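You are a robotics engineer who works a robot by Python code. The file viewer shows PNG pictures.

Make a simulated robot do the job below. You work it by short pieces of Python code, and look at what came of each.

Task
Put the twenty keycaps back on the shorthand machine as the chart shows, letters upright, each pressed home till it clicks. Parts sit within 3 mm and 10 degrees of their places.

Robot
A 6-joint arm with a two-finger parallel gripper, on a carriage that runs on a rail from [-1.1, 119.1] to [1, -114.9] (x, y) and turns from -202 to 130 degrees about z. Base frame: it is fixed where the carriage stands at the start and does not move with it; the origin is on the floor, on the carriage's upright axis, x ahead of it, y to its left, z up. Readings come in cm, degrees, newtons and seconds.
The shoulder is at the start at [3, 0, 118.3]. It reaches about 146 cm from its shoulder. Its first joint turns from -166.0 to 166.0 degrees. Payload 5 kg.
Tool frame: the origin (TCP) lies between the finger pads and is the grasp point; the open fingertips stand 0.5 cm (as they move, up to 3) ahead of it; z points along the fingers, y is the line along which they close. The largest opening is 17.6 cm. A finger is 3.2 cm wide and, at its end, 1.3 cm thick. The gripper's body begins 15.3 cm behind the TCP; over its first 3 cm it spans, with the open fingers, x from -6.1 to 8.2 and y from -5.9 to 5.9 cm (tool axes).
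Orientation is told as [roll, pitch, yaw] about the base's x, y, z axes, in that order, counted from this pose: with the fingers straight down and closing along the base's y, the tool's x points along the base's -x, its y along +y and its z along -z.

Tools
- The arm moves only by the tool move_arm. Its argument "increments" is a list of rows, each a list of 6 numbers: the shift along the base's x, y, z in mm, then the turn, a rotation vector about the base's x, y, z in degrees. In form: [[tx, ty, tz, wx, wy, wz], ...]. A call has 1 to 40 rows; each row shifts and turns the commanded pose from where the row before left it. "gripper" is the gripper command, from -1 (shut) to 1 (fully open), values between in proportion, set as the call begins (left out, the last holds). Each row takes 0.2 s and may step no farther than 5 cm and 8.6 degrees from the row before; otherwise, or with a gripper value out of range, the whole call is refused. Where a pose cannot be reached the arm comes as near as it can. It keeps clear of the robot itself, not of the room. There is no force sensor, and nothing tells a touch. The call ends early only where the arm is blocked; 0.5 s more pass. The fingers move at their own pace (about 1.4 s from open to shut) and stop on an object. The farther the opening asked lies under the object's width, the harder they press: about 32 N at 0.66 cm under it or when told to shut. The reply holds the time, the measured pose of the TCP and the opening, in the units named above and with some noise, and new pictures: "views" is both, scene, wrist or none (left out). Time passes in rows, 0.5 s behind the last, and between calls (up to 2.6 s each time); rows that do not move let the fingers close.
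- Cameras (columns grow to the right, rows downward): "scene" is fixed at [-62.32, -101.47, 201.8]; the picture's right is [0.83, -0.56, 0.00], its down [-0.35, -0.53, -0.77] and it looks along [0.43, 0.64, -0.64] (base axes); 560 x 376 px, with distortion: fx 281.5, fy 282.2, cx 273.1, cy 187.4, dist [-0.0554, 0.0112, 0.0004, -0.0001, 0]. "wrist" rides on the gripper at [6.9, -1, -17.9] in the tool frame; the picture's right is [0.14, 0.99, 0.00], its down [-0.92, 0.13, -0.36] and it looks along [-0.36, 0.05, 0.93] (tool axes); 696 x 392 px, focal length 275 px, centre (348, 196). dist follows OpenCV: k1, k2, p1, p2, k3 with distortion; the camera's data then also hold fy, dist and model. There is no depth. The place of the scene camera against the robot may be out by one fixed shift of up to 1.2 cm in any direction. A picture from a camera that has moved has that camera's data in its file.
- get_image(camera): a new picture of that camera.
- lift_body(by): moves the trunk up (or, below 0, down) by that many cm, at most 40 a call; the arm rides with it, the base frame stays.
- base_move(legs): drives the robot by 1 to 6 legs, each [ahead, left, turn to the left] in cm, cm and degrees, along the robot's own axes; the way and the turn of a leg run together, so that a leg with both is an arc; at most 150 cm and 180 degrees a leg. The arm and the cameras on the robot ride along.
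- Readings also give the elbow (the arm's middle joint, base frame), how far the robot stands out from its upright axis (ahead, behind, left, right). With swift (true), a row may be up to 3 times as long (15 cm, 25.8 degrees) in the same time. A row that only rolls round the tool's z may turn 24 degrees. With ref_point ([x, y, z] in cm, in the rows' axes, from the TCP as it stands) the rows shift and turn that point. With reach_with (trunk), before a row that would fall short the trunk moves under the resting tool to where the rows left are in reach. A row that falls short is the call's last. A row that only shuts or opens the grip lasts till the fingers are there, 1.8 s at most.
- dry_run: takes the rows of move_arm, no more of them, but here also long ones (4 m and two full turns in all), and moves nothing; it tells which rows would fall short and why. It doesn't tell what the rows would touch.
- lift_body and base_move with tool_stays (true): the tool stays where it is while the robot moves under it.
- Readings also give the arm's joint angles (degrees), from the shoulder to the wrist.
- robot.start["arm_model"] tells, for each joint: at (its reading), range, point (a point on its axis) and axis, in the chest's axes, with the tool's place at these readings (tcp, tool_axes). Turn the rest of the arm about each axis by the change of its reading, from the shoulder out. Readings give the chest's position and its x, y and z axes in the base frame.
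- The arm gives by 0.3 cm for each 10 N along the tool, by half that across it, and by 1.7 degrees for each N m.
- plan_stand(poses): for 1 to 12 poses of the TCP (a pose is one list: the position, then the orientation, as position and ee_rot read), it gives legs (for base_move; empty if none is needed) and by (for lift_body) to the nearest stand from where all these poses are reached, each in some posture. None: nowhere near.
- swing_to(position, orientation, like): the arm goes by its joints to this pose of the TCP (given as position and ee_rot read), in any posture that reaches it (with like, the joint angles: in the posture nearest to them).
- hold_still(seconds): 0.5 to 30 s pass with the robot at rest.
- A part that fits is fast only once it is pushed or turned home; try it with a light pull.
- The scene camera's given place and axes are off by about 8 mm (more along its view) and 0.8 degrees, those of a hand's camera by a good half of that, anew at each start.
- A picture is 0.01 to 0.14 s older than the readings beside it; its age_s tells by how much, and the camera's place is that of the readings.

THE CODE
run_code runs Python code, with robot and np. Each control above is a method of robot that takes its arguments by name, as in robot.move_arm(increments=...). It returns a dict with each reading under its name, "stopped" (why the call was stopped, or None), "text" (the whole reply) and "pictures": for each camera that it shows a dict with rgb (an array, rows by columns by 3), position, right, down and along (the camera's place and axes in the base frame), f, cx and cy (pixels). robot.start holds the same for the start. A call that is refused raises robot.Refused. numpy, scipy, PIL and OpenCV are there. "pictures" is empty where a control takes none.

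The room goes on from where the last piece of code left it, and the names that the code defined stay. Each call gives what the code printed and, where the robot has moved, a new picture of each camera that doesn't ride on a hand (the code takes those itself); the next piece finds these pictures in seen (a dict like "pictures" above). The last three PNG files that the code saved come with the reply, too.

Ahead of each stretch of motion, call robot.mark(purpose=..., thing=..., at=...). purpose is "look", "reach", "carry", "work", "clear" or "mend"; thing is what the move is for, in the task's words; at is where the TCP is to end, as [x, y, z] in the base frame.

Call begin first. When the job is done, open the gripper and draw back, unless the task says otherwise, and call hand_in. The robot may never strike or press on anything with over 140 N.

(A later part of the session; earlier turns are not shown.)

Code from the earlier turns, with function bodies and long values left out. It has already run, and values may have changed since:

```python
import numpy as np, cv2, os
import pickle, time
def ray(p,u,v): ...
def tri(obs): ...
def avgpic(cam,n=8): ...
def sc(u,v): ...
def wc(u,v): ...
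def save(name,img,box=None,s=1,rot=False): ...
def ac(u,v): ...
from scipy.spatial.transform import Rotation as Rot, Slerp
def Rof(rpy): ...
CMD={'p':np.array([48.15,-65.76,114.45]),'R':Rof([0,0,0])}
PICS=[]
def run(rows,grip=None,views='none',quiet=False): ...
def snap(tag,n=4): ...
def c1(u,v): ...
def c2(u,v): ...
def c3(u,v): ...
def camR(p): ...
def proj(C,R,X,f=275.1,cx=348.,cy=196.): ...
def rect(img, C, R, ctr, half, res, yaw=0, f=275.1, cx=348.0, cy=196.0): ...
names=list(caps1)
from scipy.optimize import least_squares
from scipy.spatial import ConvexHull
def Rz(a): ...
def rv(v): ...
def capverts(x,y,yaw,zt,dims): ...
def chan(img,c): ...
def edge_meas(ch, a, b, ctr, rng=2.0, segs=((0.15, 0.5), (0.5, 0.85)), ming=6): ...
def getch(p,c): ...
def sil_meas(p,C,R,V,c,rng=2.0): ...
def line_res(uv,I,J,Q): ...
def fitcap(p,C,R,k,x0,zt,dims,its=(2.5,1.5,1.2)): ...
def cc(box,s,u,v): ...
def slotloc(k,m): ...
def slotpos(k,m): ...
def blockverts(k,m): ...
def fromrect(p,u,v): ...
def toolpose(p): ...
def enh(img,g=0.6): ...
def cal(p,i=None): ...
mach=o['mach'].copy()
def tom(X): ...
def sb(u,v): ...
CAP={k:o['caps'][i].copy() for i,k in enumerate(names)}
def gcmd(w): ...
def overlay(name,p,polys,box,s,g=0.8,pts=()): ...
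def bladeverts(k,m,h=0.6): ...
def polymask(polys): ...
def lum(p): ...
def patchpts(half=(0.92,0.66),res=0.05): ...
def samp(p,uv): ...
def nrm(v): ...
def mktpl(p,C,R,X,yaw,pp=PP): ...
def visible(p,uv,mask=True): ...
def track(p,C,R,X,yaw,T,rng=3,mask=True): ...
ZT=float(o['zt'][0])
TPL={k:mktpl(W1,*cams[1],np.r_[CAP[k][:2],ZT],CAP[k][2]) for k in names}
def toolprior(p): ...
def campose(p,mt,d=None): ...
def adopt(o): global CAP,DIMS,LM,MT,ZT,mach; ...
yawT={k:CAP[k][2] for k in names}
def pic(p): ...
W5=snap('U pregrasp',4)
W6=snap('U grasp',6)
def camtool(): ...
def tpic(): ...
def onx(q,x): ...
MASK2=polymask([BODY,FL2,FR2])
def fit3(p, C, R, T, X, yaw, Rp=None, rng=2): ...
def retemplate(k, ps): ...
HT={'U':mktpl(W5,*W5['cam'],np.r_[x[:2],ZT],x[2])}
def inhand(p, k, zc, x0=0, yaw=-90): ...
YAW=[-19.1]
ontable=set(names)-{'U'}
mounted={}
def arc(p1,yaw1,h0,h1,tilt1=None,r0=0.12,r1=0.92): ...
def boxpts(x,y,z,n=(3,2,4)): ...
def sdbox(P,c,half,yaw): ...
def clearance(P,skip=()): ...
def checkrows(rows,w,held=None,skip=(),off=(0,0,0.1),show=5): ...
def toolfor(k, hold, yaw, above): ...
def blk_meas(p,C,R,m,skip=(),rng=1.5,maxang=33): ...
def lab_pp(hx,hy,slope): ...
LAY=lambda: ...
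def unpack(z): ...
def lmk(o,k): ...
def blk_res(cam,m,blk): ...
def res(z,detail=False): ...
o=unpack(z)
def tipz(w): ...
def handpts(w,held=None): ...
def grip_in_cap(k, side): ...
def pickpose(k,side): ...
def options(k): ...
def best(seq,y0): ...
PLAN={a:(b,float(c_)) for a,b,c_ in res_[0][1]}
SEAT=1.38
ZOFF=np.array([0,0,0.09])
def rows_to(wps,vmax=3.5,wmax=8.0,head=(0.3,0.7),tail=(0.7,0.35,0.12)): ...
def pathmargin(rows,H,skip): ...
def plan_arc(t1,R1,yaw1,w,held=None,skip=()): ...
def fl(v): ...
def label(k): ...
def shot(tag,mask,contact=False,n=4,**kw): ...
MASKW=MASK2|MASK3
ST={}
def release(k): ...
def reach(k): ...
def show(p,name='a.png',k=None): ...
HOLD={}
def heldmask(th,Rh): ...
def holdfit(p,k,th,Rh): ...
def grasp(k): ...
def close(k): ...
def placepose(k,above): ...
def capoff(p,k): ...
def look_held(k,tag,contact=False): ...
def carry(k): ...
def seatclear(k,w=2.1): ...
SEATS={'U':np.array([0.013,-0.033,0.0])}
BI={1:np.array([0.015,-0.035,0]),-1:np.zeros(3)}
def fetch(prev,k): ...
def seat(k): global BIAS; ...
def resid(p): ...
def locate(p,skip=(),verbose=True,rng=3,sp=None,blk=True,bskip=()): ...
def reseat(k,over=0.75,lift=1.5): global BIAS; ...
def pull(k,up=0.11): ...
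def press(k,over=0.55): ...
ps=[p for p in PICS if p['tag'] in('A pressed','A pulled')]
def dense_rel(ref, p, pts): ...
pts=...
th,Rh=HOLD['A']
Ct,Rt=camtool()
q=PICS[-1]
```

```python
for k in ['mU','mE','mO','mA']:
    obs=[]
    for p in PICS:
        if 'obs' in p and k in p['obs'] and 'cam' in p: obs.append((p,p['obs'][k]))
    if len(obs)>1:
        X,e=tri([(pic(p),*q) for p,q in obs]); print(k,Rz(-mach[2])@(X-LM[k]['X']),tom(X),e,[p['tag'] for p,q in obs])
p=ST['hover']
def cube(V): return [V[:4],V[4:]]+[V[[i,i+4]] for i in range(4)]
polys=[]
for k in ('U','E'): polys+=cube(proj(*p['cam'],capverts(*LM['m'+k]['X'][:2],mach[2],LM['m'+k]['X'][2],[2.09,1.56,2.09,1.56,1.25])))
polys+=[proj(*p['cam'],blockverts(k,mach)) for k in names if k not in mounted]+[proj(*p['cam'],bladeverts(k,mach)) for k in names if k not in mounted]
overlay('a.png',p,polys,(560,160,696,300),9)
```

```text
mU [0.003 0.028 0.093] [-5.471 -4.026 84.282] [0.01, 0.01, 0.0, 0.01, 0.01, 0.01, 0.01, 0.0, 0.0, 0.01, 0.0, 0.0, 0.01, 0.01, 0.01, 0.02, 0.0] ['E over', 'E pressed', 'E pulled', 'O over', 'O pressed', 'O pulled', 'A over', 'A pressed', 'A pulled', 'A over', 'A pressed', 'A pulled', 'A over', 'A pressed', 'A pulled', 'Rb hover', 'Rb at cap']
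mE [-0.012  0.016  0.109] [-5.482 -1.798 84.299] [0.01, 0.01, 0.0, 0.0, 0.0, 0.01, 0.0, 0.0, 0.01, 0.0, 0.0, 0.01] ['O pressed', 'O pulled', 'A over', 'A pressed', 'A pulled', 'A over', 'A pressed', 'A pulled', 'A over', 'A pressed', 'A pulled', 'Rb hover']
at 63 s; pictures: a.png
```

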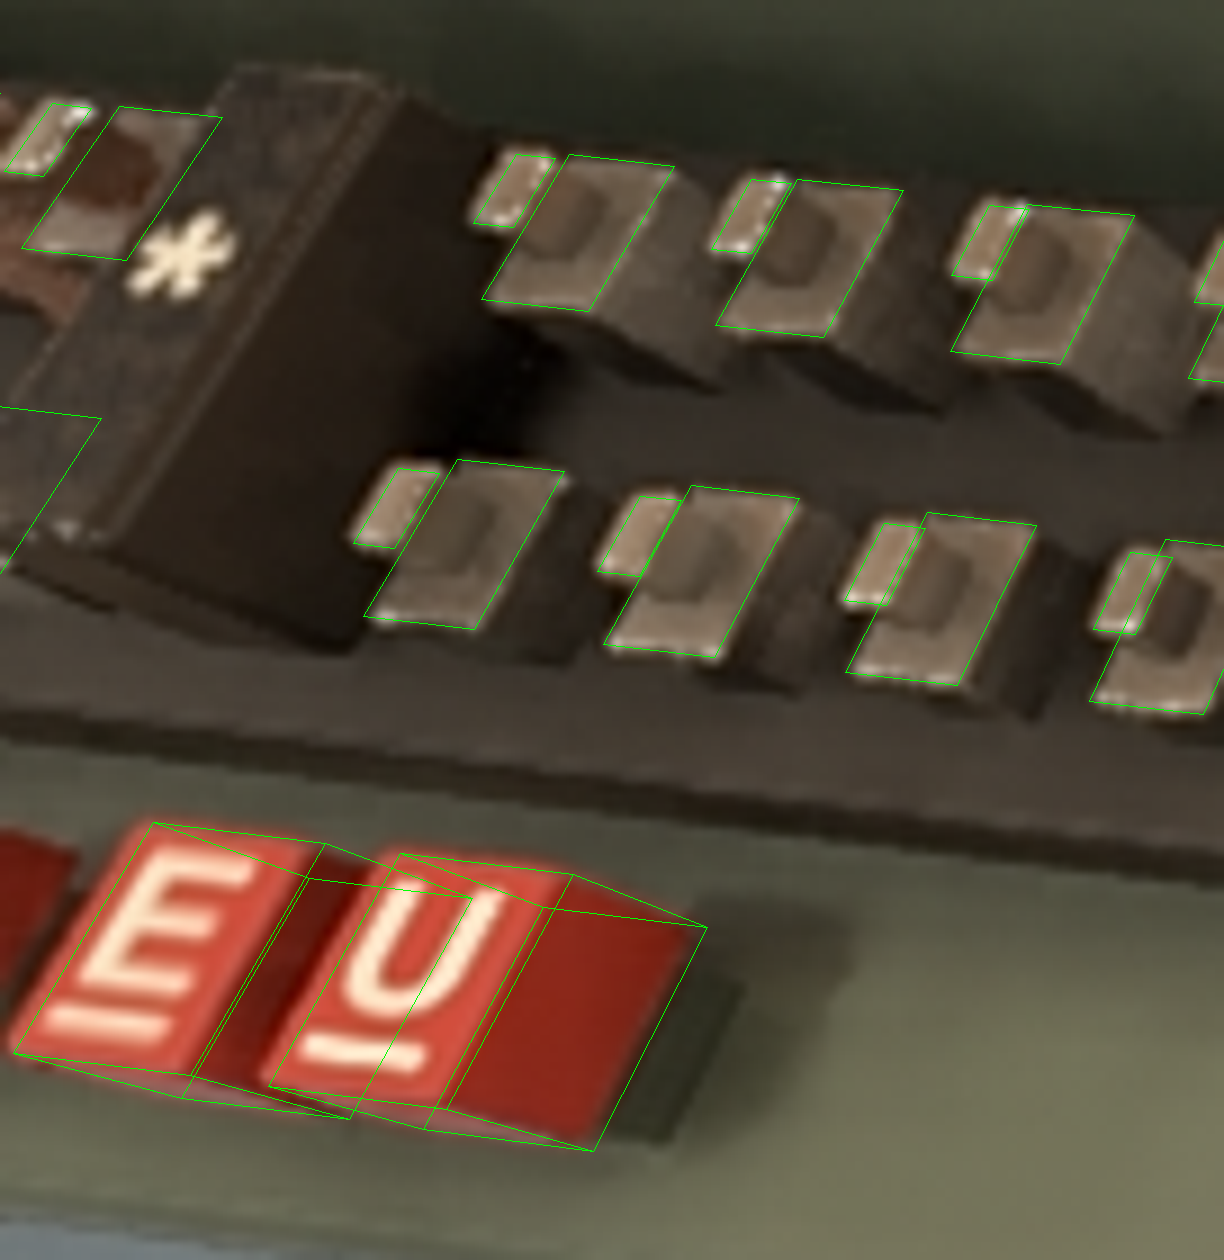

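```python
bytag=lambda t:[p for p in PICS if p['tag']==t]
def relshift(a,b,k):
    # image motion of the cap between stills a and b, less that of the still things round it
    C,R=a['cam']; out={}
    for n in list(a['obs']):
        if n==k: continue
        L=LM.get(n) or {'X':lmk(o,n),'yaw':yawT[n],'T':TPL[n]}
        T=mktpl(a,C,R,L['X'],L['yaw'],L['T']['pp']); t=track(b,C,R,L['X'],L['yaw'],T,1)
        if t and t[1]>0.9: out[n]=(L['X'],t[0])
    X=np.array([v[0] for v in out.values()]);U=np.array([v[1] for v in out.values()])
    s=least_squares(lambda d:np.r_[(proj(C+d[:3],rv(d[3:])@R,X)-U).ravel()/0.03,d/[.1,.1,.1,.1,.1,.1]],np.zeros(6)+1e-4)
    C2,R2=C+s.x[:3],rv(s.x[3:])@R
    X,y,ncc=fit3(b,C2,R2,HT[k],np.r_[CAP[k][:2],ZT],CAP[k][2]); X0,y0,_=fit3(a,C,R,HT[k],np.r_[CAP[k][:2],ZT],CAP[k][2])
    print(k,len(out),'cap apparent move, tool axes',a['R'].T@(X-X0),'cam',s.x)
relshift(W5,W6,'U')
for k in 'EOA': relshift(bytag(k+' at cap')[0],bytag(k+' held')[0],k)
```

```text
U 4 cap apparent move, tool axes [-0.005 -0.014  0.   ] cam [-0.017  0.01  -0.004 -0.001 -0.003 -0.017]
E 7 cap apparent move, tool axes [ 0.026 -0.023  0.   ] cam [ 0.035 -0.023  0.016  0.011 -0.052 -0.016]
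O 9 cap apparent move, tool axes [-0.013  0.06   0.   ] cam [-0.01  -0.002  0.002 -0.012 -0.016 -0.004]
A 9 cap apparent move, tool axes [-0.007 -0.064 -0.   ] cam [-0.001  0.009  0.004 -0.01   0.002 -0.008]
at 63 s; pictures: none, as the robot has not moved
```

```python
from scipy.sparse import lil_matrix
ALLT={}
def bigBA(pics,verbose=True,Bmach=True):
    keys=sorted({k for p in pics for k in p['obs']})
    X0={k:(LM[k]['X'] if k in LM else lmk(o,k)) for k in keys}
    n=len(pics); nk=len(keys); ix={k:i for i,k in enumerate(keys)}
    z0=np.r_[MT,mach,ZT,np.array([X0[k] for k in keys]).ravel(),np.array([p['d'] for p in pics]).ravel()]
    oX=22; oD=22+3*nk; tab=np.array([k in names for k in keys]); Xs0=np.array([X0[k] for k in keys])
    def pres(p,mt,m,X,d):
        cam=campose(p,mt,d); ks=list(p['obs'])
        sg=[.08,.08,.08,.12,.12,.12] if p.get('contact') else [.055,.055,.055,.08,.08,.08]
        return np.r_[((proj(*cam,X[[ix[k] for k in ks]])-np.array([p['obs'][k] for k in ks]))/0.09).ravel(),blk_res(cam,m,p['B'])/0.5 if p.get('B') else [],d/sg]
    def parts(z):
        mt,m,zt=z[:6],z[6:21],z[21]; X=z[oX:oD].reshape(-1,3); D=z[oD:].reshape(-1,6)
        g=np.r_[(mt-MT)/[.2,.2,.001,.3,.3,.3],(m-mach)/.15,(X[tab,2]-zt)/0.01,((X-Xs0)/0.5).ravel()]
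        return [pres(p,mt,m,X,D[i]) for i,p in enumerate(pics)]+[g]
    P=parts(z0); S=lil_matrix((sum(map(len,P)),len(z0)),dtype=int); r0=0
    for i,p in enumerate(pics):
        r1=r0+len(P[i]); S[r0:r1,:6]=1; S[r0:r1,oD+6*i:oD+6*i+6]=1
        for j,k in enumerate(p['obs']): S[r0+2*j:r0+2*j+2,oX+3*ix[k]:oX+3*ix[k]+3]=1
        if p.get('B'): S[r0:r1,6:21]=1
        r0=r1
    S[r0:,:oD]=1
    from scipy.optimize._numdiff import approx_derivative, group_columns
    S=S.tocsr(); grp=group_columns(S); f=lambda z:np.concatenate(parts(z)); z=z0.copy()
    for it in range(5):
        r=f(z); J=approx_derivative(f,z,method='2-point',abs_step=1e-5,f0=r,sparsity=(S,grp)).toarray()
        w=1/(1+(r/2)**2)**0.25; z=z-np.linalg.solve((J*w[:,None]).T@(J*w[:,None]),(J*w[:,None]).T@(r*w))
    out={'mt':z[:6],'mach':z[6:21],'zt':z[21],'X':dict(zip(keys,z[oX:oD].reshape(-1,3))),'D':z[oD:].reshape(-1,6),'pics':pics}
    if verbose:
        print('rms',np.sqrt(np.mean(f(z)**2)),'mt',out['mt'],'zt',out['zt']);print('mach',out['mach'])
        m=out['mach']
        for k in keys:
            if k[0]=='m': print(k,Rz(-m[2])@(out['X'][k]-slotpos(k[1:],m)))
            elif k not in names: print(k,out['X'][k]-X0[k])
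    return out
use=[p for p in PICS if 'obs' in p and len(p['obs'])>=3 and not any(w in p['tag'] for w in('pulled','pull','held','grasp','pressed2'))]
t0=time.time(); B=bigBA(use); print(len(use),time.time()-t0)
for p,d in zip(use,B['D']):
    t=p['tp'][0]+d[:3]; print(p['tag'],(t-p['t']).round(3),'d',d.round(2))
```

```text
rms 0.31926973570758904 mt [ 0.102  0.103 -0.571 -0.05   0.057 -0.453] zt 80.9952643036808
mach [ 72.62  -32.843   8.718   2.246   3.001  84.654  84.146  -3.996  82.839   4.066   1.83   -1.78   -4.024   1.616   1.025]
Skey [ 0.012 -0.011  0.003]
lab0 [0.004 0.001 0.014]
lab1 [ 0.015  0.004 -0.   ]
lab2 [ 0.017  0.011 -0.007]
mE [ 0.007 -0.037  1.489]
mU [ 0.021 -0.013  1.481]
star [ 0.005 -0.001  0.017]
26 8.366624116897583
start [-0.018 -0.013 -0.026] d [0.01 0.01 0.01 0.   0.03 0.03]
A2 [-0.012  0.003 -0.005] d [ 0.06 -0.03 -0.03 -0.05  0.02 -0.02]
B [0.007 0.058 0.003] d [-0.03  0.02 -0.01 -0.13  0.07  0.02]
U hover [-0.015  0.005 -0.014] d [-0.04  0.04  0.    0.05 -0.04  0.08]
U touch [ 0.019  0.004 -0.006] d [ 0.05 -0.04  0.01 -0.06  0.05 -0.03]
U over stem [-0.002 -0.005 -0.   ] d [ 0.   -0.   -0.01  0.03  0.02  0.04]
U near [-0.002 -0.005  0.001] d [ 0.04  0.01 -0.    0.03 -0.01 -0.06]
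U pressed [-0.004 -0.004  0.001] d [ 0.04 -0.06  0.08 -0.01  0.   -0.02]
E hover [0.031 0.011 0.004] d [ 0.01 -0.01  0.    0.03  0.02 -0.01]
E at cap [0.031 0.011 0.003] d [-0.   -0.01  0.02  0.   -0.01  0.  ]
E over [-0.002  0.005  0.001] d [ 0.02  0.    0.   -0.02  0.02  0.02]
E pressed [-0.003  0.005  0.001] d [-0.05 -0.01  0.04 -0.04 -0.05  0.07]
O hover [ 0.016 -0.006 -0.013] d [-0.02  0.01 -0.01  0.02  0.04 -0.04]
O at cap [ 0.013 -0.006 -0.009] d [-0.05 -0.02 -0.04  0.03  0.02 -0.02]
O over [ 0.049 -0.007 -0.011] d [ 0.    0.   -0.01 -0.    0.02  0.03]
O pressed [ 0.048 -0.016  0.04 ] d [-0.    0.01  0.03  0.03 -0.03 -0.03]
A hover [0.039 0.017 0.015] d [ 0.02  0.04  0.04  0.05 -0.03 -0.03]
A at cap [0.041 0.016 0.008] d [ 0.01 -0.02  0.05  0.02 -0.07 -0.02]
A over [ 0.039 -0.01  -0.005] d [-0.02 -0.03  0.04 -0.   -0.   -0.02]
A pressed [ 0.041 -0.012  0.   ] d [-0.05 -0.04 -0.03  0.05 -0.01 -0.08]
A over [ 0.04  -0.011 -0.011] d [ 0.    0.03 -0.07  0.02  0.01  0.  ]
A pressed [ 0.041 -0.013 -0.001] d [-0.08 -0.03 -0.03 -0.01 -0.02  0.04]
A over [ 0.039 -0.01  -0.01 ] d [ 0.04  0.04  0.01 -0.01 -0.    0.06]
A pressed [ 0.041 -0.011  0.007] d [-0.04  0.   -0.   -0.03  0.06 -0.01]
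Rb hover [0.022 0.004 0.001] d [-0.    0.03 -0.03 -0.02 -0.05  0.01]
Rb at cap [ 0.021 -0.001 -0.001] d [ 0.01 -0.02 -0.03 -0.   -0.04 -0.04]
at 63 s; pictures: none, as the robot has not moved
```

```python
def adoptB(B):
    global MT,mach,ZT
    MT=B['mt'].copy(); mach=B['mach'].copy(); ZT=float(B['zt'])
    for k,X in B['X'].items():
        if k in LM:
            if k in names: CAP[k][:2]+=X[:2]-LM[k]['X'][:2]
            LM[k]['X']=X.copy()
    for p,d in zip(B['pics'],B['D']):
        p['d']=d; p['t']=p['tp'][0]+d[:3]; p['R']=rv(d[3:])@p['tp'][1]; p['cam']=campose(p,MT,d)
adoptB(B)
for k in ('mO','mA'): LM[k]['X']=slotpos(k[1:],mach)+[0,0,1.485]
PADC=np.array([-0.01,0.005,0])
def sil_meas(p,C,R,V,c,rng=2.0):
    uv=proj(C,R,V); h=ConvexHull(uv).vertices; out=[]
    for i,j in zip(h,np.roll(h,-1)):
        for q,g in edge_meas(getch(p,c),uv[i],uv[j],uv.mean(0),rng,ming=6): out.append((i,j,q))
    return out
def grasp(k):
    side,_=PLAN[k]; p=ST['hover']; CAP[k]=ST['x'].copy()
    t,R=pickpose(k,side); t=t-R@PADC
    dp=t-p['t']; YAW[0]=CAP[k][2]+90*side+360*round((YAW[0]-CAP[k][2]-90*side)/360)
    dp[2]=0.5*dp[2]+0.5*(t[2]-ZOFF[2]-CMD['p'][2])
    p1=CMD['p']+dp
    rows=rows_to([(p1-[0,0,dp[2]*0.55],R),(p1,R)],vmax=1.2,head=(0.8,),tail=(0.6,0.25))
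    robot.mark(purpose='reach',thing=label(k),at=fl(t)); run(rows,quiet=True)
    q=shot(k+' at cap',MASKW); return atcap(k,q,t)
def atcap(k,q,t):
    x,m,e=fitcap(q,*q['cam'],k,CAP[k],ZT,DIMS,(1.2,1.0))
    print(' outline',None if x is None else x-CAP[k],len(m),round(e,2),' tool-target',q['t']-t)
    if x is not None and len(m)>=8 and e<0.3 and np.abs(x-CAP[k])[:2].max()<0.05: CAP[k]=(2*CAP[k]+x)/3
    p=ST['hover']; HT[k]=mktpl(p,*p['cam'],np.r_[CAP[k][:2],ZT],CAP[k][2])
    ST['pre']=q; return q['t'][2]-t[2]
k='Rb'; p=ST['hover']; x,m,e=fitcap(p,*p['cam'],k,CAP[k],ZT,DIMS,(1.3,1.0)); print(x-CAP[k],len(m),e); CAP[k]=x
t,R=pickpose(k,-1); print(atcap(k,PICS[-1],t-R@PADC))
close(k); p,e=carry(k); seatclear(k); show(p)
```

```text
[ 0.003 -0.005  0.011] 9 0.1929887361036594
 outline [ 0.004 -0.013 -0.362] 7 0.09  tool-target [ 0.032 -0.045  0.127]
0.12662335609897468
t 63.5 pos [74.11, -59.76, 83.5] cmd [ 74.02 -59.77  83.46] rot [0.1, 0.0, 7.6] w 2.1 stop None
  in hand shift [-0.017 -0.037] yaw 0.2 ncc 0.98
  hold [0.327 0.036 2.617] dz on closing -0.093
arc 15 rows 4 3 (0.2, 'sZb', 1.2, 7)
t 67.2 pos [71.47, -35.43, 89.52] cmd [ 71.49 -35.62  89.4 ] rot [0.0, 0.3, -81.4] w 2.1 stop None
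Rb over | n 8 56 rms 0.58 tool [ 71.47 -35.49  89.5 ] -cmd [-0.02  0.13  0.1 ] rot-cmd [ 0.27  0.11 -0.07] d [ 0.02  0.01  0.02 -0.04  0.01  0.06] sd [0.008 0.006 0.012]
  in hand shift [-0.003  0.004] yaw 1.0 ncc 0.92
  cap off its seat [-0.01   0.156  1.36 ]
  room at the seat [('star', 0.18), ('sFb', 0.28), ('sPb', 0.31), ('sBb', 0.69)]
at 67 s; pictures: scene, a.png
```

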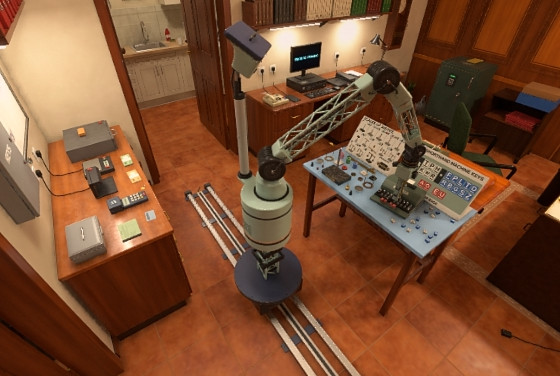

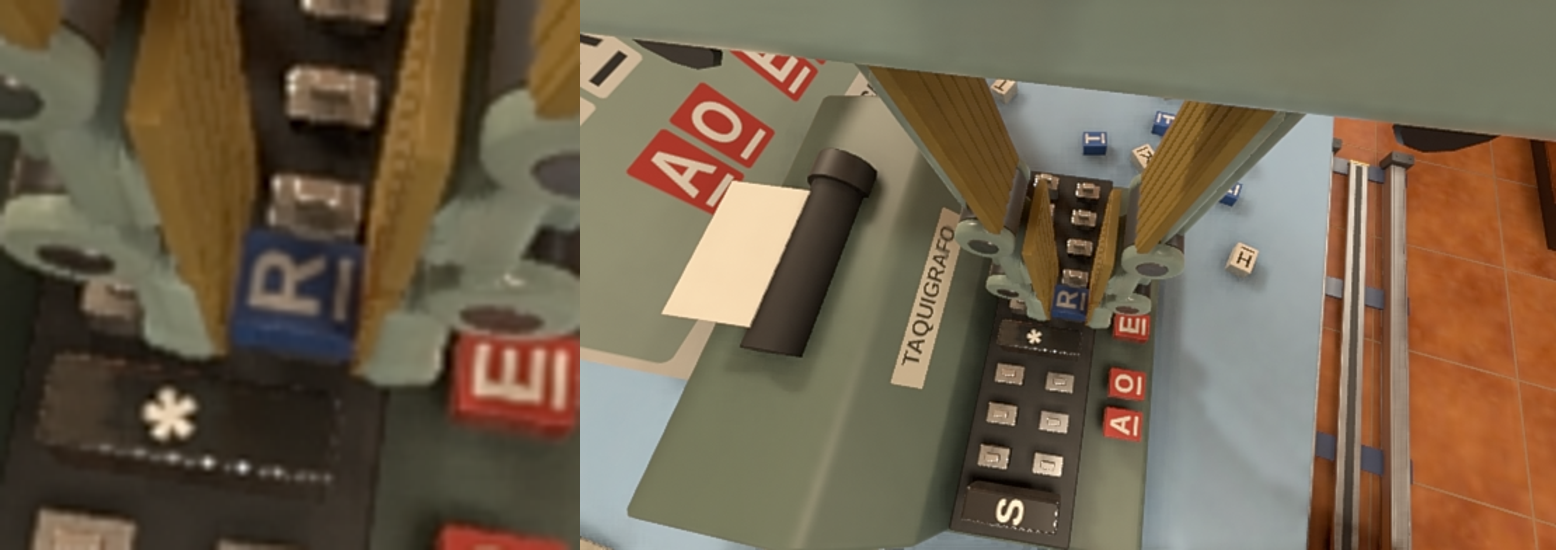

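```python
def close(k):
    side,_=PLAN[k]; q=ST['pre']
    r=run([[0,0,0,0,0,0]],grip=-1)
    Rh=grip_in_cap(k,side)[1].T; th=q['R'].T@(np.r_[CAP[k][:2],ZT]-q['t'])
    del LM[k]; ontable.discard(k)
    g=shot(k+' held',MASK2|heldmask(th,Rh),verbose=False)
    th=g['R'].T@(np.r_[CAP[k][:2],ZT]-g['t'])
    th,ncc=holdfit(g,k,th,Rh); HOLD[k]=(th,Rh); print('  hold',th,'dz on closing %.3f'%(g['t'][2]-q['t'][2]),'-cmd',g['t']-CMD['p'],'n',len(g['obs']),'sdz %.3f'%g['sd'][2]); ST['held']=g
    assert 2.0<r['width']<2.2 and ncc>0.8
k='Rb'; g=ST['held']; th,Rh=HOLD[k]; th=g['R'].T@(np.r_[CAP[k][:2],ZT]-g['t']); th,_=holdfit(ST['over'],k,th,Rh); HOLD[k]=(th,Rh); ST['e']=capoff(ST['over'],k); print(th,ST['e'])
BI[-1]=np.array([0.01,-0.005,0])
def cap_motion(a,b,k,X):
    C,R=a['cam']; out={}
    for n in list(a['obs']):
        L=LM.get(n)
        if L is None: continue
        T=mktpl(a,C,R,L['X'],L['yaw'],L['T']['pp']); t=track(b,C,R,L['X'],L['yaw'],T,2)
        if t and t[1]>0.9: out[n]=(L['X'],t[0])
    Xs=np.array([v[0] for v in out.values()]);U=np.array([v[1] for v in out.values()])
    s=least_squares(lambda d:np.r_[(proj(C+d[:3],rv(d[3:])@R,Xs)-U).ravel()/0.03,d/[.2,.2,.2,.3,.3,.3]],np.zeros(6)+1e-4)
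    C2,R2=C+s.x[:3],rv(s.x[3:])@R
    X1,y,ncc=fit3(b,C2,R2,HT[k],X,mach[2]); X0,y0,_=fit3(a,C,R,HT[k],X,mach[2])
    v=Rz(-mach[2])@(X1-X0); ray_=Rz(-mach[2])@(X-C)
    print(' ',k,len(out),'apparent move (machine axes)',v[:2],'= rise %.3f'%(v[1]/ray_[1]*-ray_[2]),'cam',s.x,'ncc %.2f'%ncc)
if seat(k):
    release(k); th,Rh=HOLD[k]; X=LM.pop('m'+k)
    a=ST['pulled']; b=shot(k+' let go',MASKW|heldmask(th,Rh))
    cap_motion(a,b,k,X['X']); LM['m'+k]=X
    save('a.png',np.hstack([enh(p['rgb'],.8)[125:215,310:385] for p in (b,a)]),None,9,True)
```

```text
in hand shift [-0.029 -0.008] yaw 1.1 ncc 0.92
[0.36  0.029 2.524] [-0.014  0.185  1.454]
t 68.4 pos [71.45, -35.66, 88.06] cmd [ 71.54 -35.8   87.4 ] rot [0.3, 0.0, -81.4] w 2.1 stop None
Rb pressed | n 8 56 rms 0.63 tool [ 71.48 -35.63  88.03] -cmd [-0.06  0.17  0.62] rot-cmd [ 0.07 -0.32 -0.14] d [ 0.07 -0.08 -0.02  0.02 -0.03 -0.04] sd [0.007 0.005 0.01 ]
  in hand shift [-0.001 -0.001] yaw 0.9 ncc 0.92
  cap off its seat [ 0.003  0.02  -0.025]
t 69.2 pos [71.47, -35.66, 88.06] cmd [ 71.54 -35.8   88.04] rot [0.1, 0.2, -81.4] w 2.1 stop None
Rb pulled | n 8 56 rms 0.65 tool [ 71.5  -35.64  88.03] -cmd [-0.04  0.16 -0.01] rot-cmd [ 0.14 -0.02 -0.1 ] d [ 0.05 -0.04 -0.02 -0.09  0.04 -0.01] sd [0.007 0.005 0.011]
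  in hand shift [0.    0.002] yaw 0.9 ncc 0.92
  cap off its seat [ 0.003  0.022 -0.022]
  rise under the pull 0.002, pull 0.108
SEATED Rb
t 70.1 pos [71.61, -35.71, 88.12] cmd [ 71.54 -35.8   88.04] rot [0.1, 0.2, -81.4] w 2.61 stop None
Rb let go | n 8 48 rms 0.57 tool [ 71.59 -35.7   88.13] -cmd [0.05 0.1  0.09] rot-cmd [ 0.13 -0.01 -0.09] d [ 0.04 -0.03  0.03 -0.11  0.01  0.02] sd [0.007 0.005 0.011]
  Rb 8 apparent move (machine axes) [-0.002  0.   ] = rise -0.001 cam [ 0.085 -0.055  0.097 -0.02  -0.009 -0.002] ncc 0.96
at 70 s; pictures: scene, a.png
```

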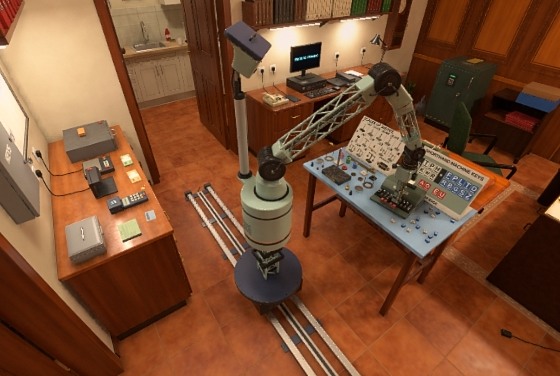

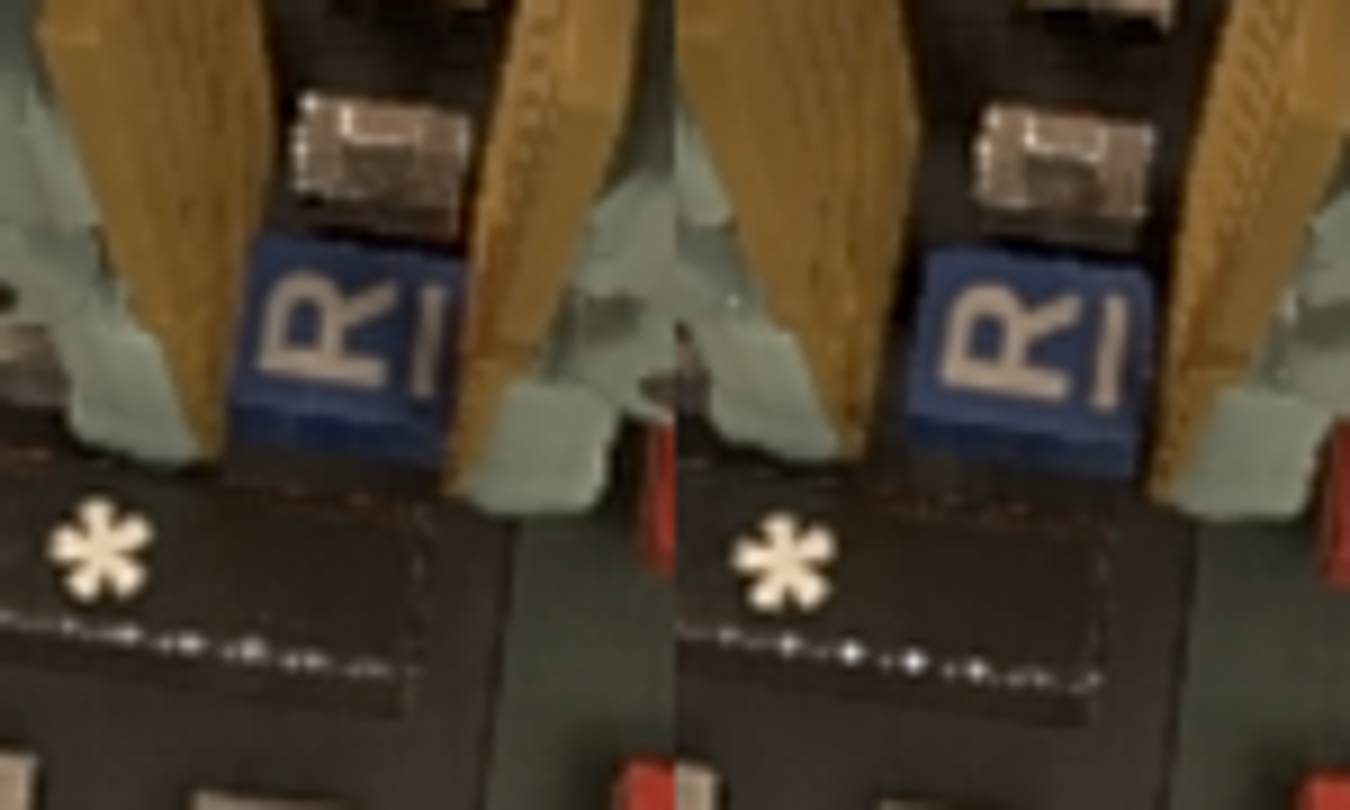

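```python
def fetch(prev,k):
    if prev: release(prev)
    p=reach(k)
    assert ST['x'] is not None and np.abs(ST['x']-CAP[k])[:2].max()<0.25 and abs(ST['x'][2]-CAP[k][2])<8
    ez=grasp(k); assert abs(ez)<0.15
    close(k); p,e=carry(k); seatclear(k); show(p)
def heights():
    for k in LM:
        if k[0]!='m': continue
        obs=[(p,p['obs'][k]) for p in PICS if 'obs' in p and k in p['obs']]
        if len(obs)<2: continue
        D=np.array([ray(pic(p),*q)[1] for p,q in obs]); spread=np.degrees(np.arccos(np.clip(D@D.T,-1,1).min()))
        if spread<8: continue
        X,e=tri([(pic(p),*q) for p,q in obs]); print(k,Rz(-mach[2])@(X-slotpos(k[1:],mach)),'n',len(obs),'spread %.0f'%spread,'max res',max(e))
k='Bb'; p=reach(k); show(p,k=k); heights()
```

```text
arc 15 rows 8 3 (0.01, 'hood', 1.01, 5)
t 73.6 pos [90.15, -64.41, 85.0] cmd [ 90.22 -64.52  85.  ] rot [-0.2, 0.1, -164.4] w 2.61 stop None
Bb hover | n 5 0 rms 0.18 tool [ 90.29 -64.4   85.08] -cmd [0.07 0.12 0.09] rot-cmd [0.22 0.03 0.17] d [ 0.07  0.02  0.05  0.02  0.03 -0.01] sd [0.014 0.014 0.034]
 outline [ 0.04   0.012 -1.608] 7 0.14 letter [0.041 0.016 0.   ] 1.42 0.86
mU [ 0.016 -0.007  1.471] n 18 spread 89 max res 0.03
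mE [ 0.002 -0.028  1.482] n 12 spread 85 max res 0.03
at 74 s; pictures: scene, a.png
```

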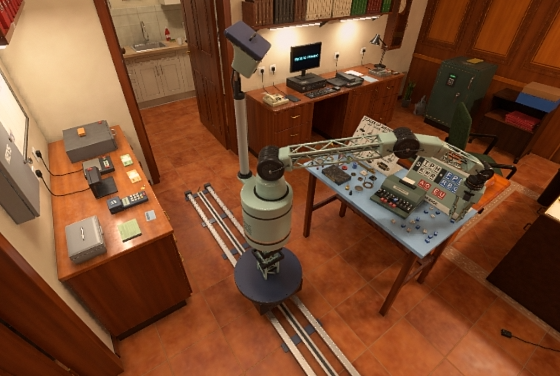

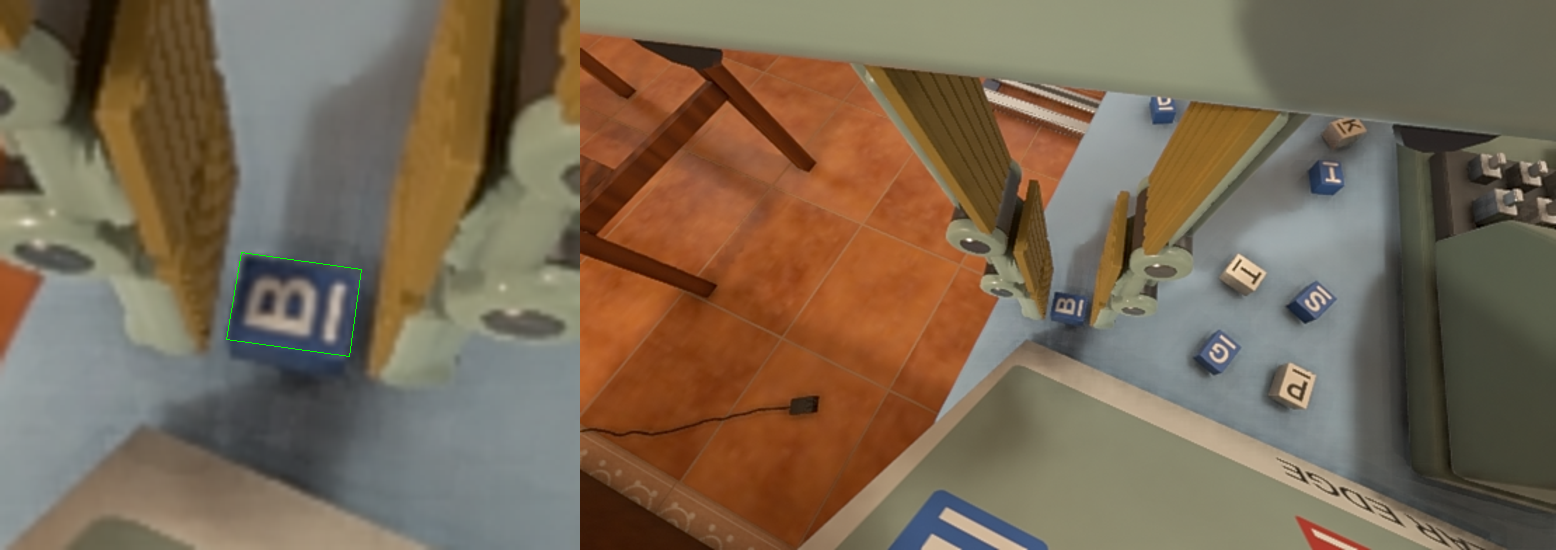

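```python
ez=grasp(k); assert abs(ez)<0.15
close(k); p,e=carry(k); seatclear(k); show(p); heights(); resid(p)
```

```text
Bb at cap | n 5 0 rms 0.22 tool [ 90.28 -64.5   83.52] -cmd [0.09 0.11 0.12] rot-cmd [0.2  0.08 0.26] d [ 0.05 -0.03  0.06  0.02  0.02  0.02] sd [0.013 0.013 0.032]
 outline None 3 9  tool-target [ 0.016 -0.005  0.033]
t 75.1 pos [90.24, -64.47, 83.46] cmd [ 90.19 -64.62  83.4 ] rot [-0.2, 0.0, -165.9] w 2.12 stop None
  in hand shift [0.009 0.003] yaw -0.1 ncc 0.96
  hold [0.326 0.009 2.506] dz on closing -0.018 -cmd [0.092 0.106 0.104] n 5 sdz 0.032
arc 15 rows 6 5 (0.18, 'hood', 1.18, 8)
t 78.5 pos [71.89, -37.68, 89.41] cmd [ 71.86 -37.83  89.29] rot [-0.1, 0.0, -81.3] w 2.12 stop None
Bb over | n 11 56 rms 0.56 tool [ 71.88 -37.71  89.38] -cmd [0.03 0.13 0.09] rot-cmd [-0.16  0.04  0.08] d [ 0.02 -0.01  0.01 -0.13 -0.02  0.02] sd [0.008 0.005 0.011]
  in hand shift [ 0.013 -0.009] yaw -0.6 ncc 0.78
  cap off its seat [0.039 0.111 1.351]
  room at the seat [('mRb', 0.17), ('sPb', 0.26), ('sLb', 0.29), ('sFb', 0.55)]
mU [ 0.016 -0.007  1.471] n 18 spread 89 max res 0.03
mE [ 0.003 -0.031  1.479] n 13 spread 85 max res 0.03
Bb over {'Tb': [0.02, -0.03], 'Pb': [-0.07, -0.09], 'Hc': [-0.02, -0.09], 'star': [0.06, 0.07], 'lab0': [-0.0, -0.02], 'lab1': [0.0, 0.1], 'lab2': [0.14, -0.01], 'mE': [0.06, 0.01], 'mO': [-0.18, 0.71], 'mA': [0.07, 0.3], 'mRb': [0.01, -0.07]}
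at 78 s; pictures: scene, a.png
```

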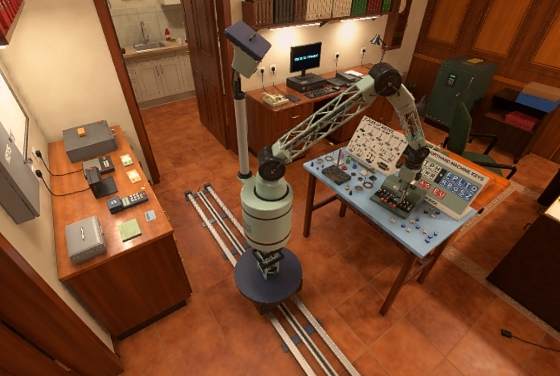

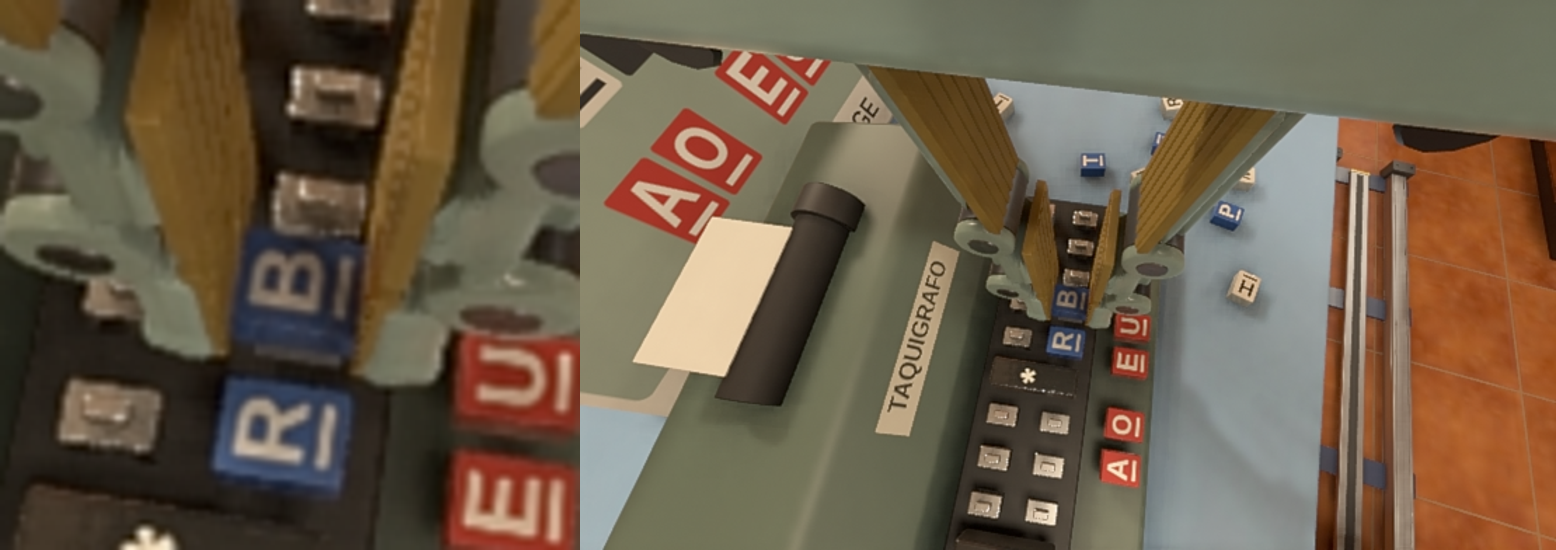

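```python
def nT(v,T):
    if 'Q' not in T:
        pp=T['pp']; T['Q']=np.linalg.qr(np.c_[np.ones(len(pp)),pp[:,0],pp[:,1]])[0]; w=T['v']-T['Q']@(T['Q'].T@T['v']); T['w']=w/np.linalg.norm(w)
    v=v-T['Q']@(T['Q'].T@v); return v/(np.linalg.norm(v)+1e-9)
def track(p,C,R,X,yaw,T,rng=3,mask=True):
    if ((X-C)@R)[2]<5: return None
    uv=proj(C,R,T['pp']@Rz(yaw).T+X)
    if not visible(p,uv,mask): return None
    g=np.arange(-rng,rng+.1,1.0); best=max((nT(samp(p,uv+[a,b]),T)@T['w'],a,b) for a in g for b in g)
    s=least_squares(lambda d:nT(samp(p,uv+d),T)-T['w'],[best[1]+.01,best[2]+.01])
    ncc=1-s.cost
    if ncc<0.7 or np.abs(s.x).max()>rng+1: return None
    return proj(C,R,X)+s.x,ncc
def fit3(p,C,R,T,X,yaw,Rp=None,rng=2):
    f=lambda d:nT(samp(p,proj(C,R,T['pp']@Rz(yaw+d[2]*30).T+X+[d[0],d[1],0])),T)-T['w']
    g=np.arange(-rng,rng+.1)*0.08
    b=min(((np.sum(f([a,c,0])**2),a,c) for a in g for c in g))
    s=least_squares(f,[b[1]+1e-3,b[2]+1e-3,1e-3])
    return X+[s.x[0],s.x[1],0],yaw+s.x[2]*30,1-s.cost
holdfit(ST['over'],'Bb',*HOLD['Bb'])
BI[-1]=np.array([0.005,0.01,0])
if seat('Bb'): fetch('Bb','Gb'); heights()
```

```text
in hand shift [ 0.001 -0.005] yaw -0.2 ncc 0.92
t 79.6 pos [71.93, -37.83, 87.97] cmd [ 71.84 -37.94  87.39] rot [-0.1, 0.0, -81.4] w 2.12 stop None
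Bb pressed | n 10 64 rms 0.65 tool [ 71.85 -37.81  88.  ] -cmd [0.   0.13 0.61] rot-cmd [-0.17  0.12  0.02] d [ 0.03  0.01  0.04 -0.15  0.01  0.02] sd [0.007 0.005 0.01 ]
  in hand shift [ 0.002 -0.004] yaw -0.2 ncc 0.92
  cap off its seat [-0.018  0.01  -0.037]
t 80.3 pos [71.92, -37.83, 87.97] cmd [ 71.84 -37.94  88.01] rot [0.0, 0.0, -81.4] w 2.12 stop None
Bb pulled | n 10 64 rms 0.65 tool [ 71.84 -37.82  87.99] -cmd [-0.    0.12 -0.02] rot-cmd [-0.15  0.02 -0.01] d [ 0.03 -0.01  0.04 -0.09 -0.04  0.02] sd [0.007 0.004 0.01 ]
  in hand shift [ 0.001 -0.004] yaw -0.2 ncc 0.92
  cap off its seat [-0.016  0.004 -0.04 ]
  rise under the pull -0.003, pull 0.113
SEATED Bb
t 81.3 pos [71.8, -37.89, 88.16] cmd [ 71.84 -37.94  88.01] rot [-0.1, 0.0, -81.4] w 2.49 stop None
arc 13 rows 14 3 (0.07, 'hood', 1.07, 6)
t 84.5 pos [89.43, -55.57, 85.1] cmd [ 89.35 -55.54  85.  ] rot [-0.1, 0.1, -107.7] w 2.49 stop None
Gb hover | n 9 0 rms 0.47 tool [ 89.41 -55.55  85.15] -cmd [ 0.06 -0.    0.15] rot-cmd [0.21 0.08 0.04] d [ 0.06 -0.06  0.06  0.05  0.08 -0.04] sd [0.008 0.009 0.027]
 outline [-0.023  0.018 -3.231] 8 0.25 letter [0.002 0.004 0.   ] 0.84 0.85
Gb at cap | n 7 0 rms 0.40 tool [ 89.27 -55.47  83.47] -cmd [0.02 0.05 0.1 ] rot-cmd [ 0.11 -0.01  0.23] d [-0.02 -0.02  0.03  0.03  0.03  0.01] sd [0.008 0.008 0.025]
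 outline [-0.019  0.025  1.056] 5 0.16  tool-target [-0.041  0.049 -0.016]
t 86.1 pos [89.38, -55.48, 83.38] cmd [ 89.24 -55.52  83.36] rot [0.0, 0.1, -110.8] w 2.11 stop None
  in hand shift [-0.065 -0.001] yaw -1.3 ncc 0.96
  hold [0.302 0.004 2.436] dz on closing -0.039 -cmd [0.018 0.05  0.066] n 7 sdz 0.025
arc 12 rows 4 11 (0.36, 'hood', 1.36, 5)
t 88.9 pos [72.18, -39.96, 89.11] cmd [ 72.2  -40.03  89.22] rot [-0.1, 0.0, -81.2] w 2.1 stop None
Gb over | n 13 48 rms 0.63 tool [ 72.18 -39.89  89.24] -cmd [-0.02  0.14  0.01] rot-cmd [ 0.02  0.03 -0.01] d [ 0.02  0.05  0.   -0.06 -0.03 -0.07] sd [0.008 0.005 0.011]
  in hand shift [-0.003 -0.005] yaw -0.4 ncc 0.94
  cap off its seat [-0.007  0.141  1.274]
  room at the seat [('mBb', 0.14), ('sTb', 0.22), ('sLb', 0.22), ('sPb', 0.49)]
mU [ 0.017 -0.009  1.471] n 19 spread 89 max res 0.03
mE [ 0.003 -0.036  1.473] n 16 spread 85 max res 0.03
mO [-0.008 -0.051  1.476] n 8 spread 11 max res 0.0
mA [-0.014 -0.01   1.328] n 8 spread 10 max res 0.01
at 89 s; pictures: scene, a.png
```

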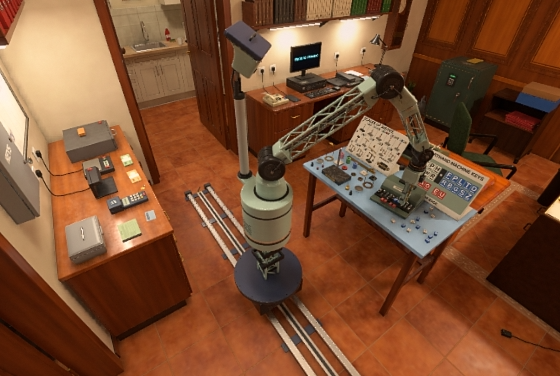

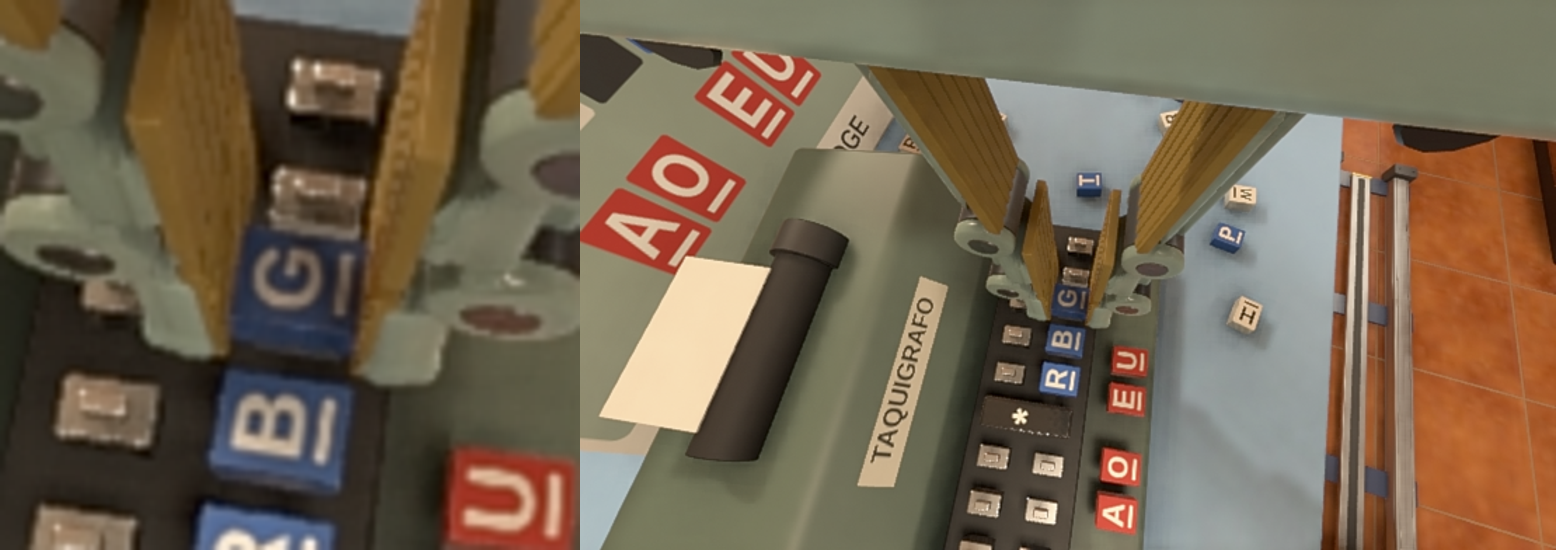

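```python
resid(ST['over'])
FREEZ=0.085
def pull(k,up=0.07):
    p=ST['pressed']; dz=(p['t'][2]-FREEZ+up-CMD['p'][2])*10
    run([[0,0,float(dz*a),0,0,0] for a in (0.6,0.3,0.1)])
    q,e=look_held(k,'pulled',True); rise=q['t'][2]-p['t'][2]; print('  rise under the pull %.3f, pull %.3f'%(rise,CMD['p'][2]+FREEZ-q['t'][2]))
    ok=rise<0.025 and abs(e[2])<0.1
    if ok:
        th,Rh=HOLD[k]; mounted[k]=True; SEATS[k]=e
        LM['m'+k]={'X':q['t']+q['R']@th,'yaw':mach[2],'T':HT[k]}
    return ok
def cap_motion(a,b,k,X):
    C,R=a['cam']; out={}
    for n in list(a['obs']):
        L=LM.get(n)
        if L is None or n=='m'+k: continue
        T=mktpl(a,C,R,L['X'],L['yaw'],L['T']['pp']); t=track(b,C,R,L['X'],L['yaw'],T,2)
        if t and t[1]>0.9: out[n]=(L['X'],t[0])
    Xs=np.array([v[0] for v in out.values()]);U=np.array([v[1] for v in out.values()])
    s=least_squares(lambda d:np.r_[(proj(C+d[:3],rv(d[3:])@R,Xs)-U).ravel()/0.03,d/[.2,.2,.2,.3,.3,.3]],np.zeros(6)+1e-4)
    C2,R2=C+s.x[:3],rv(s.x[3:])@R
    X1,y,ncc=fit3(b,C2,R2,HT[k],X,mach[2]); X0,y0,_=fit3(a,C,R,HT[k],X,mach[2])
    v=Rz(-mach[2])@(X1-X0); ray_=Rz(-mach[2])@(X-C); rise=v[1]/ray_[1]*-ray_[2]
    print('  after release',k,len(out),'apparent move',v[:2],'= rise %.3f'%rise,'hand',s.x[:3],'ncc %.2f'%ncc); return rise
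def letgo(k):
    release(k); th,Rh=HOLD[k]
    b=shot(k+' let go',MASKW|heldmask(th,Rh),verbose=False); ST['letgo']=b
    return cap_motion(ST['pressed'],b,k,LM['m'+k]['X'])<0.06
if seat('Gb') and letgo('Gb'): fetch(None,'Sb'); heights()
```

```text
Gb over {'Tb': [0.01, -0.06], 'Pb': [-0.06, -0.08], 'Hc': [-0.03, -0.12], 'star': [0.03, 0.09], 'lab0': [0.0, -0.05], 'lab1': [0.04, 0.04], 'lab2': [0.17, -0.02], 'mU': [0.01, 0.11], 'mE': [-0.04, 0.08], 'mO': [-0.17, 0.72], 'mA': [-0.03, 0.6], 'mRb': [0.05, -0.01], 'mBb': [0.0, 0.03]}
t 90.1 pos [72.23, -40.09, 88.05] cmd [ 72.23 -40.16  87.4 ] rot [0.0, -0.1, -81.2] w 2.1 stop None
Gb pressed | n 13 48 rms 0.72 tool [ 72.17 -40.03  87.94] -cmd [-0.06  0.13  0.54] rot-cmd [-0.06 -0.09 -0.01] d [ 0.02  0.01 -0.07 -0.04 -0.01 -0.05] sd [0.007 0.004 0.01 ]
  in hand shift [0.    0.001] yaw -0.5 ncc 0.94
  cap off its seat [-0.024  0.    -0.021]
t 90.8 pos [72.25, -40.1, 88.05] cmd [ 72.23 -40.16  87.93] rot [-0.2, 0.0, -81.2] w 2.1 stop None
Gb pulled | n 13 48 rms 0.72 tool [ 72.19 -40.03  87.95] -cmd [-0.05  0.13  0.02] rot-cmd [-0.01  0.1   0.  ] d [ 0.   -0.06  0.   -0.07 -0.07 -0.07] sd [0.007 0.004 0.01 ]
  in hand shift [-0.  0.] yaw -0.6 ncc 0.94
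  cap off its seat [-0.024 -0.001 -0.017]
  rise under the pull 0.003, pull 0.067
SEATED Gb
t 91.7 pos [72.27, -40.12, 88.04] cmd [ 72.23 -40.16  87.93] rot [-0.3, 0.2, -81.4] w 2.58 stop None
  after release Gb 13 apparent move [0.004 0.01 ] = rise -0.030 hand [ 0.182 -0.106  0.12 ] ncc 0.96
arc 10 rows 8 8 (-0.0, 'hood', 1.0, 4)
t 94.1 pos [83.86, -50.98, 85.08] cmd [ 83.85 -50.98  85.  ] rot [0.2, -0.3, -116.1] w 2.62 stop None
Sb hover | n 8 24 rms 1.73 tool [ 83.86 -50.9   85.21] -cmd [0.01 0.08 0.21] rot-cmd [-0.29 -0.05  0.08] d [ 0.02 -0.02  0.08 -0.01 -0.03  0.03] sd [0.009 0.009 0.016]
 outline [-0.006  0.033 -1.125] 10 0.38 letter [0.002 0.007 0.   ] 0.19 0.9
Sb at cap | n 7 8 rms 2.13 tool [ 83.88 -50.95  83.46] -cmd [0.05 0.08 0.12] rot-cmd [-0.32  0.04  0.17] d [-0.02  0.01  0.05 -0.05 -0.01  0.04] sd [0.008 0.009 0.017]
 outline [ 0.031 -0.018 -0.344] 6 0.37  tool-target [ 0.044 -0.004 -0.027]
t 95.9 pos [84.02, -51.09, 83.41] cmd [ 83.83 -51.03  83.33] rot [0.0, -0.4, -117.2] w 2.11 stop None
  in hand shift [ 0.067 -0.01 ] yaw -0.1 ncc 0.92
  hold [0.325 0.019 2.462] dz on closing 0.000 -cmd [0.06  0.078 0.125] n 8 sdz 0.016
arc 10 rows 8 5 (0.06, 'hood', 1.06, 4)
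t 98.2 pos [72.64, -42.31, 89.44] cmd [ 72.53 -42.28  89.25] rot [0.0, 0.1, -81.3] w 2.11 stop None
Sb over | n 15 40 rms 0.69 tool [ 72.53 -42.22  89.42] -cmd [-0.    0.05  0.17] rot-cmd [ 0.05  0.12 -0.09] d [-0.04  0.05  0.06 -0.09  0.06 -0.03] sd [0.006 0.006 0.009]
  in hand shift [ 0. -0.] yaw 0.1 ncc 0.92
  cap off its seat [0.    0.056 1.434]
  room at the seat [('mGb', 0.17), ('sTb', 0.24), ('sDb', 0.24), ('sLb', 0.53)]
mU [ 0.018 -0.015  1.467] n 24 spread 89 max res 0.04
mE [ 0.003 -0.041  1.467] n 20 spread 85 max res 0.03
mO [-0.011 -0.052  1.46 ] n 12 spread 16 max res 0.01
mA [-0.017 -0.01   1.319] n 11 spread 12 max res 0.01
mRb [0.006 0.015 1.321] n 8 spread 12 max res 0.0
mBb [-0.025  0.021  1.444] n 8 spread 53 max res 0.02
mGb [-0.029 -0.012  1.332] n 4 spread 49 max res 0.02
at 98 s; pictures: scene, a.png
```

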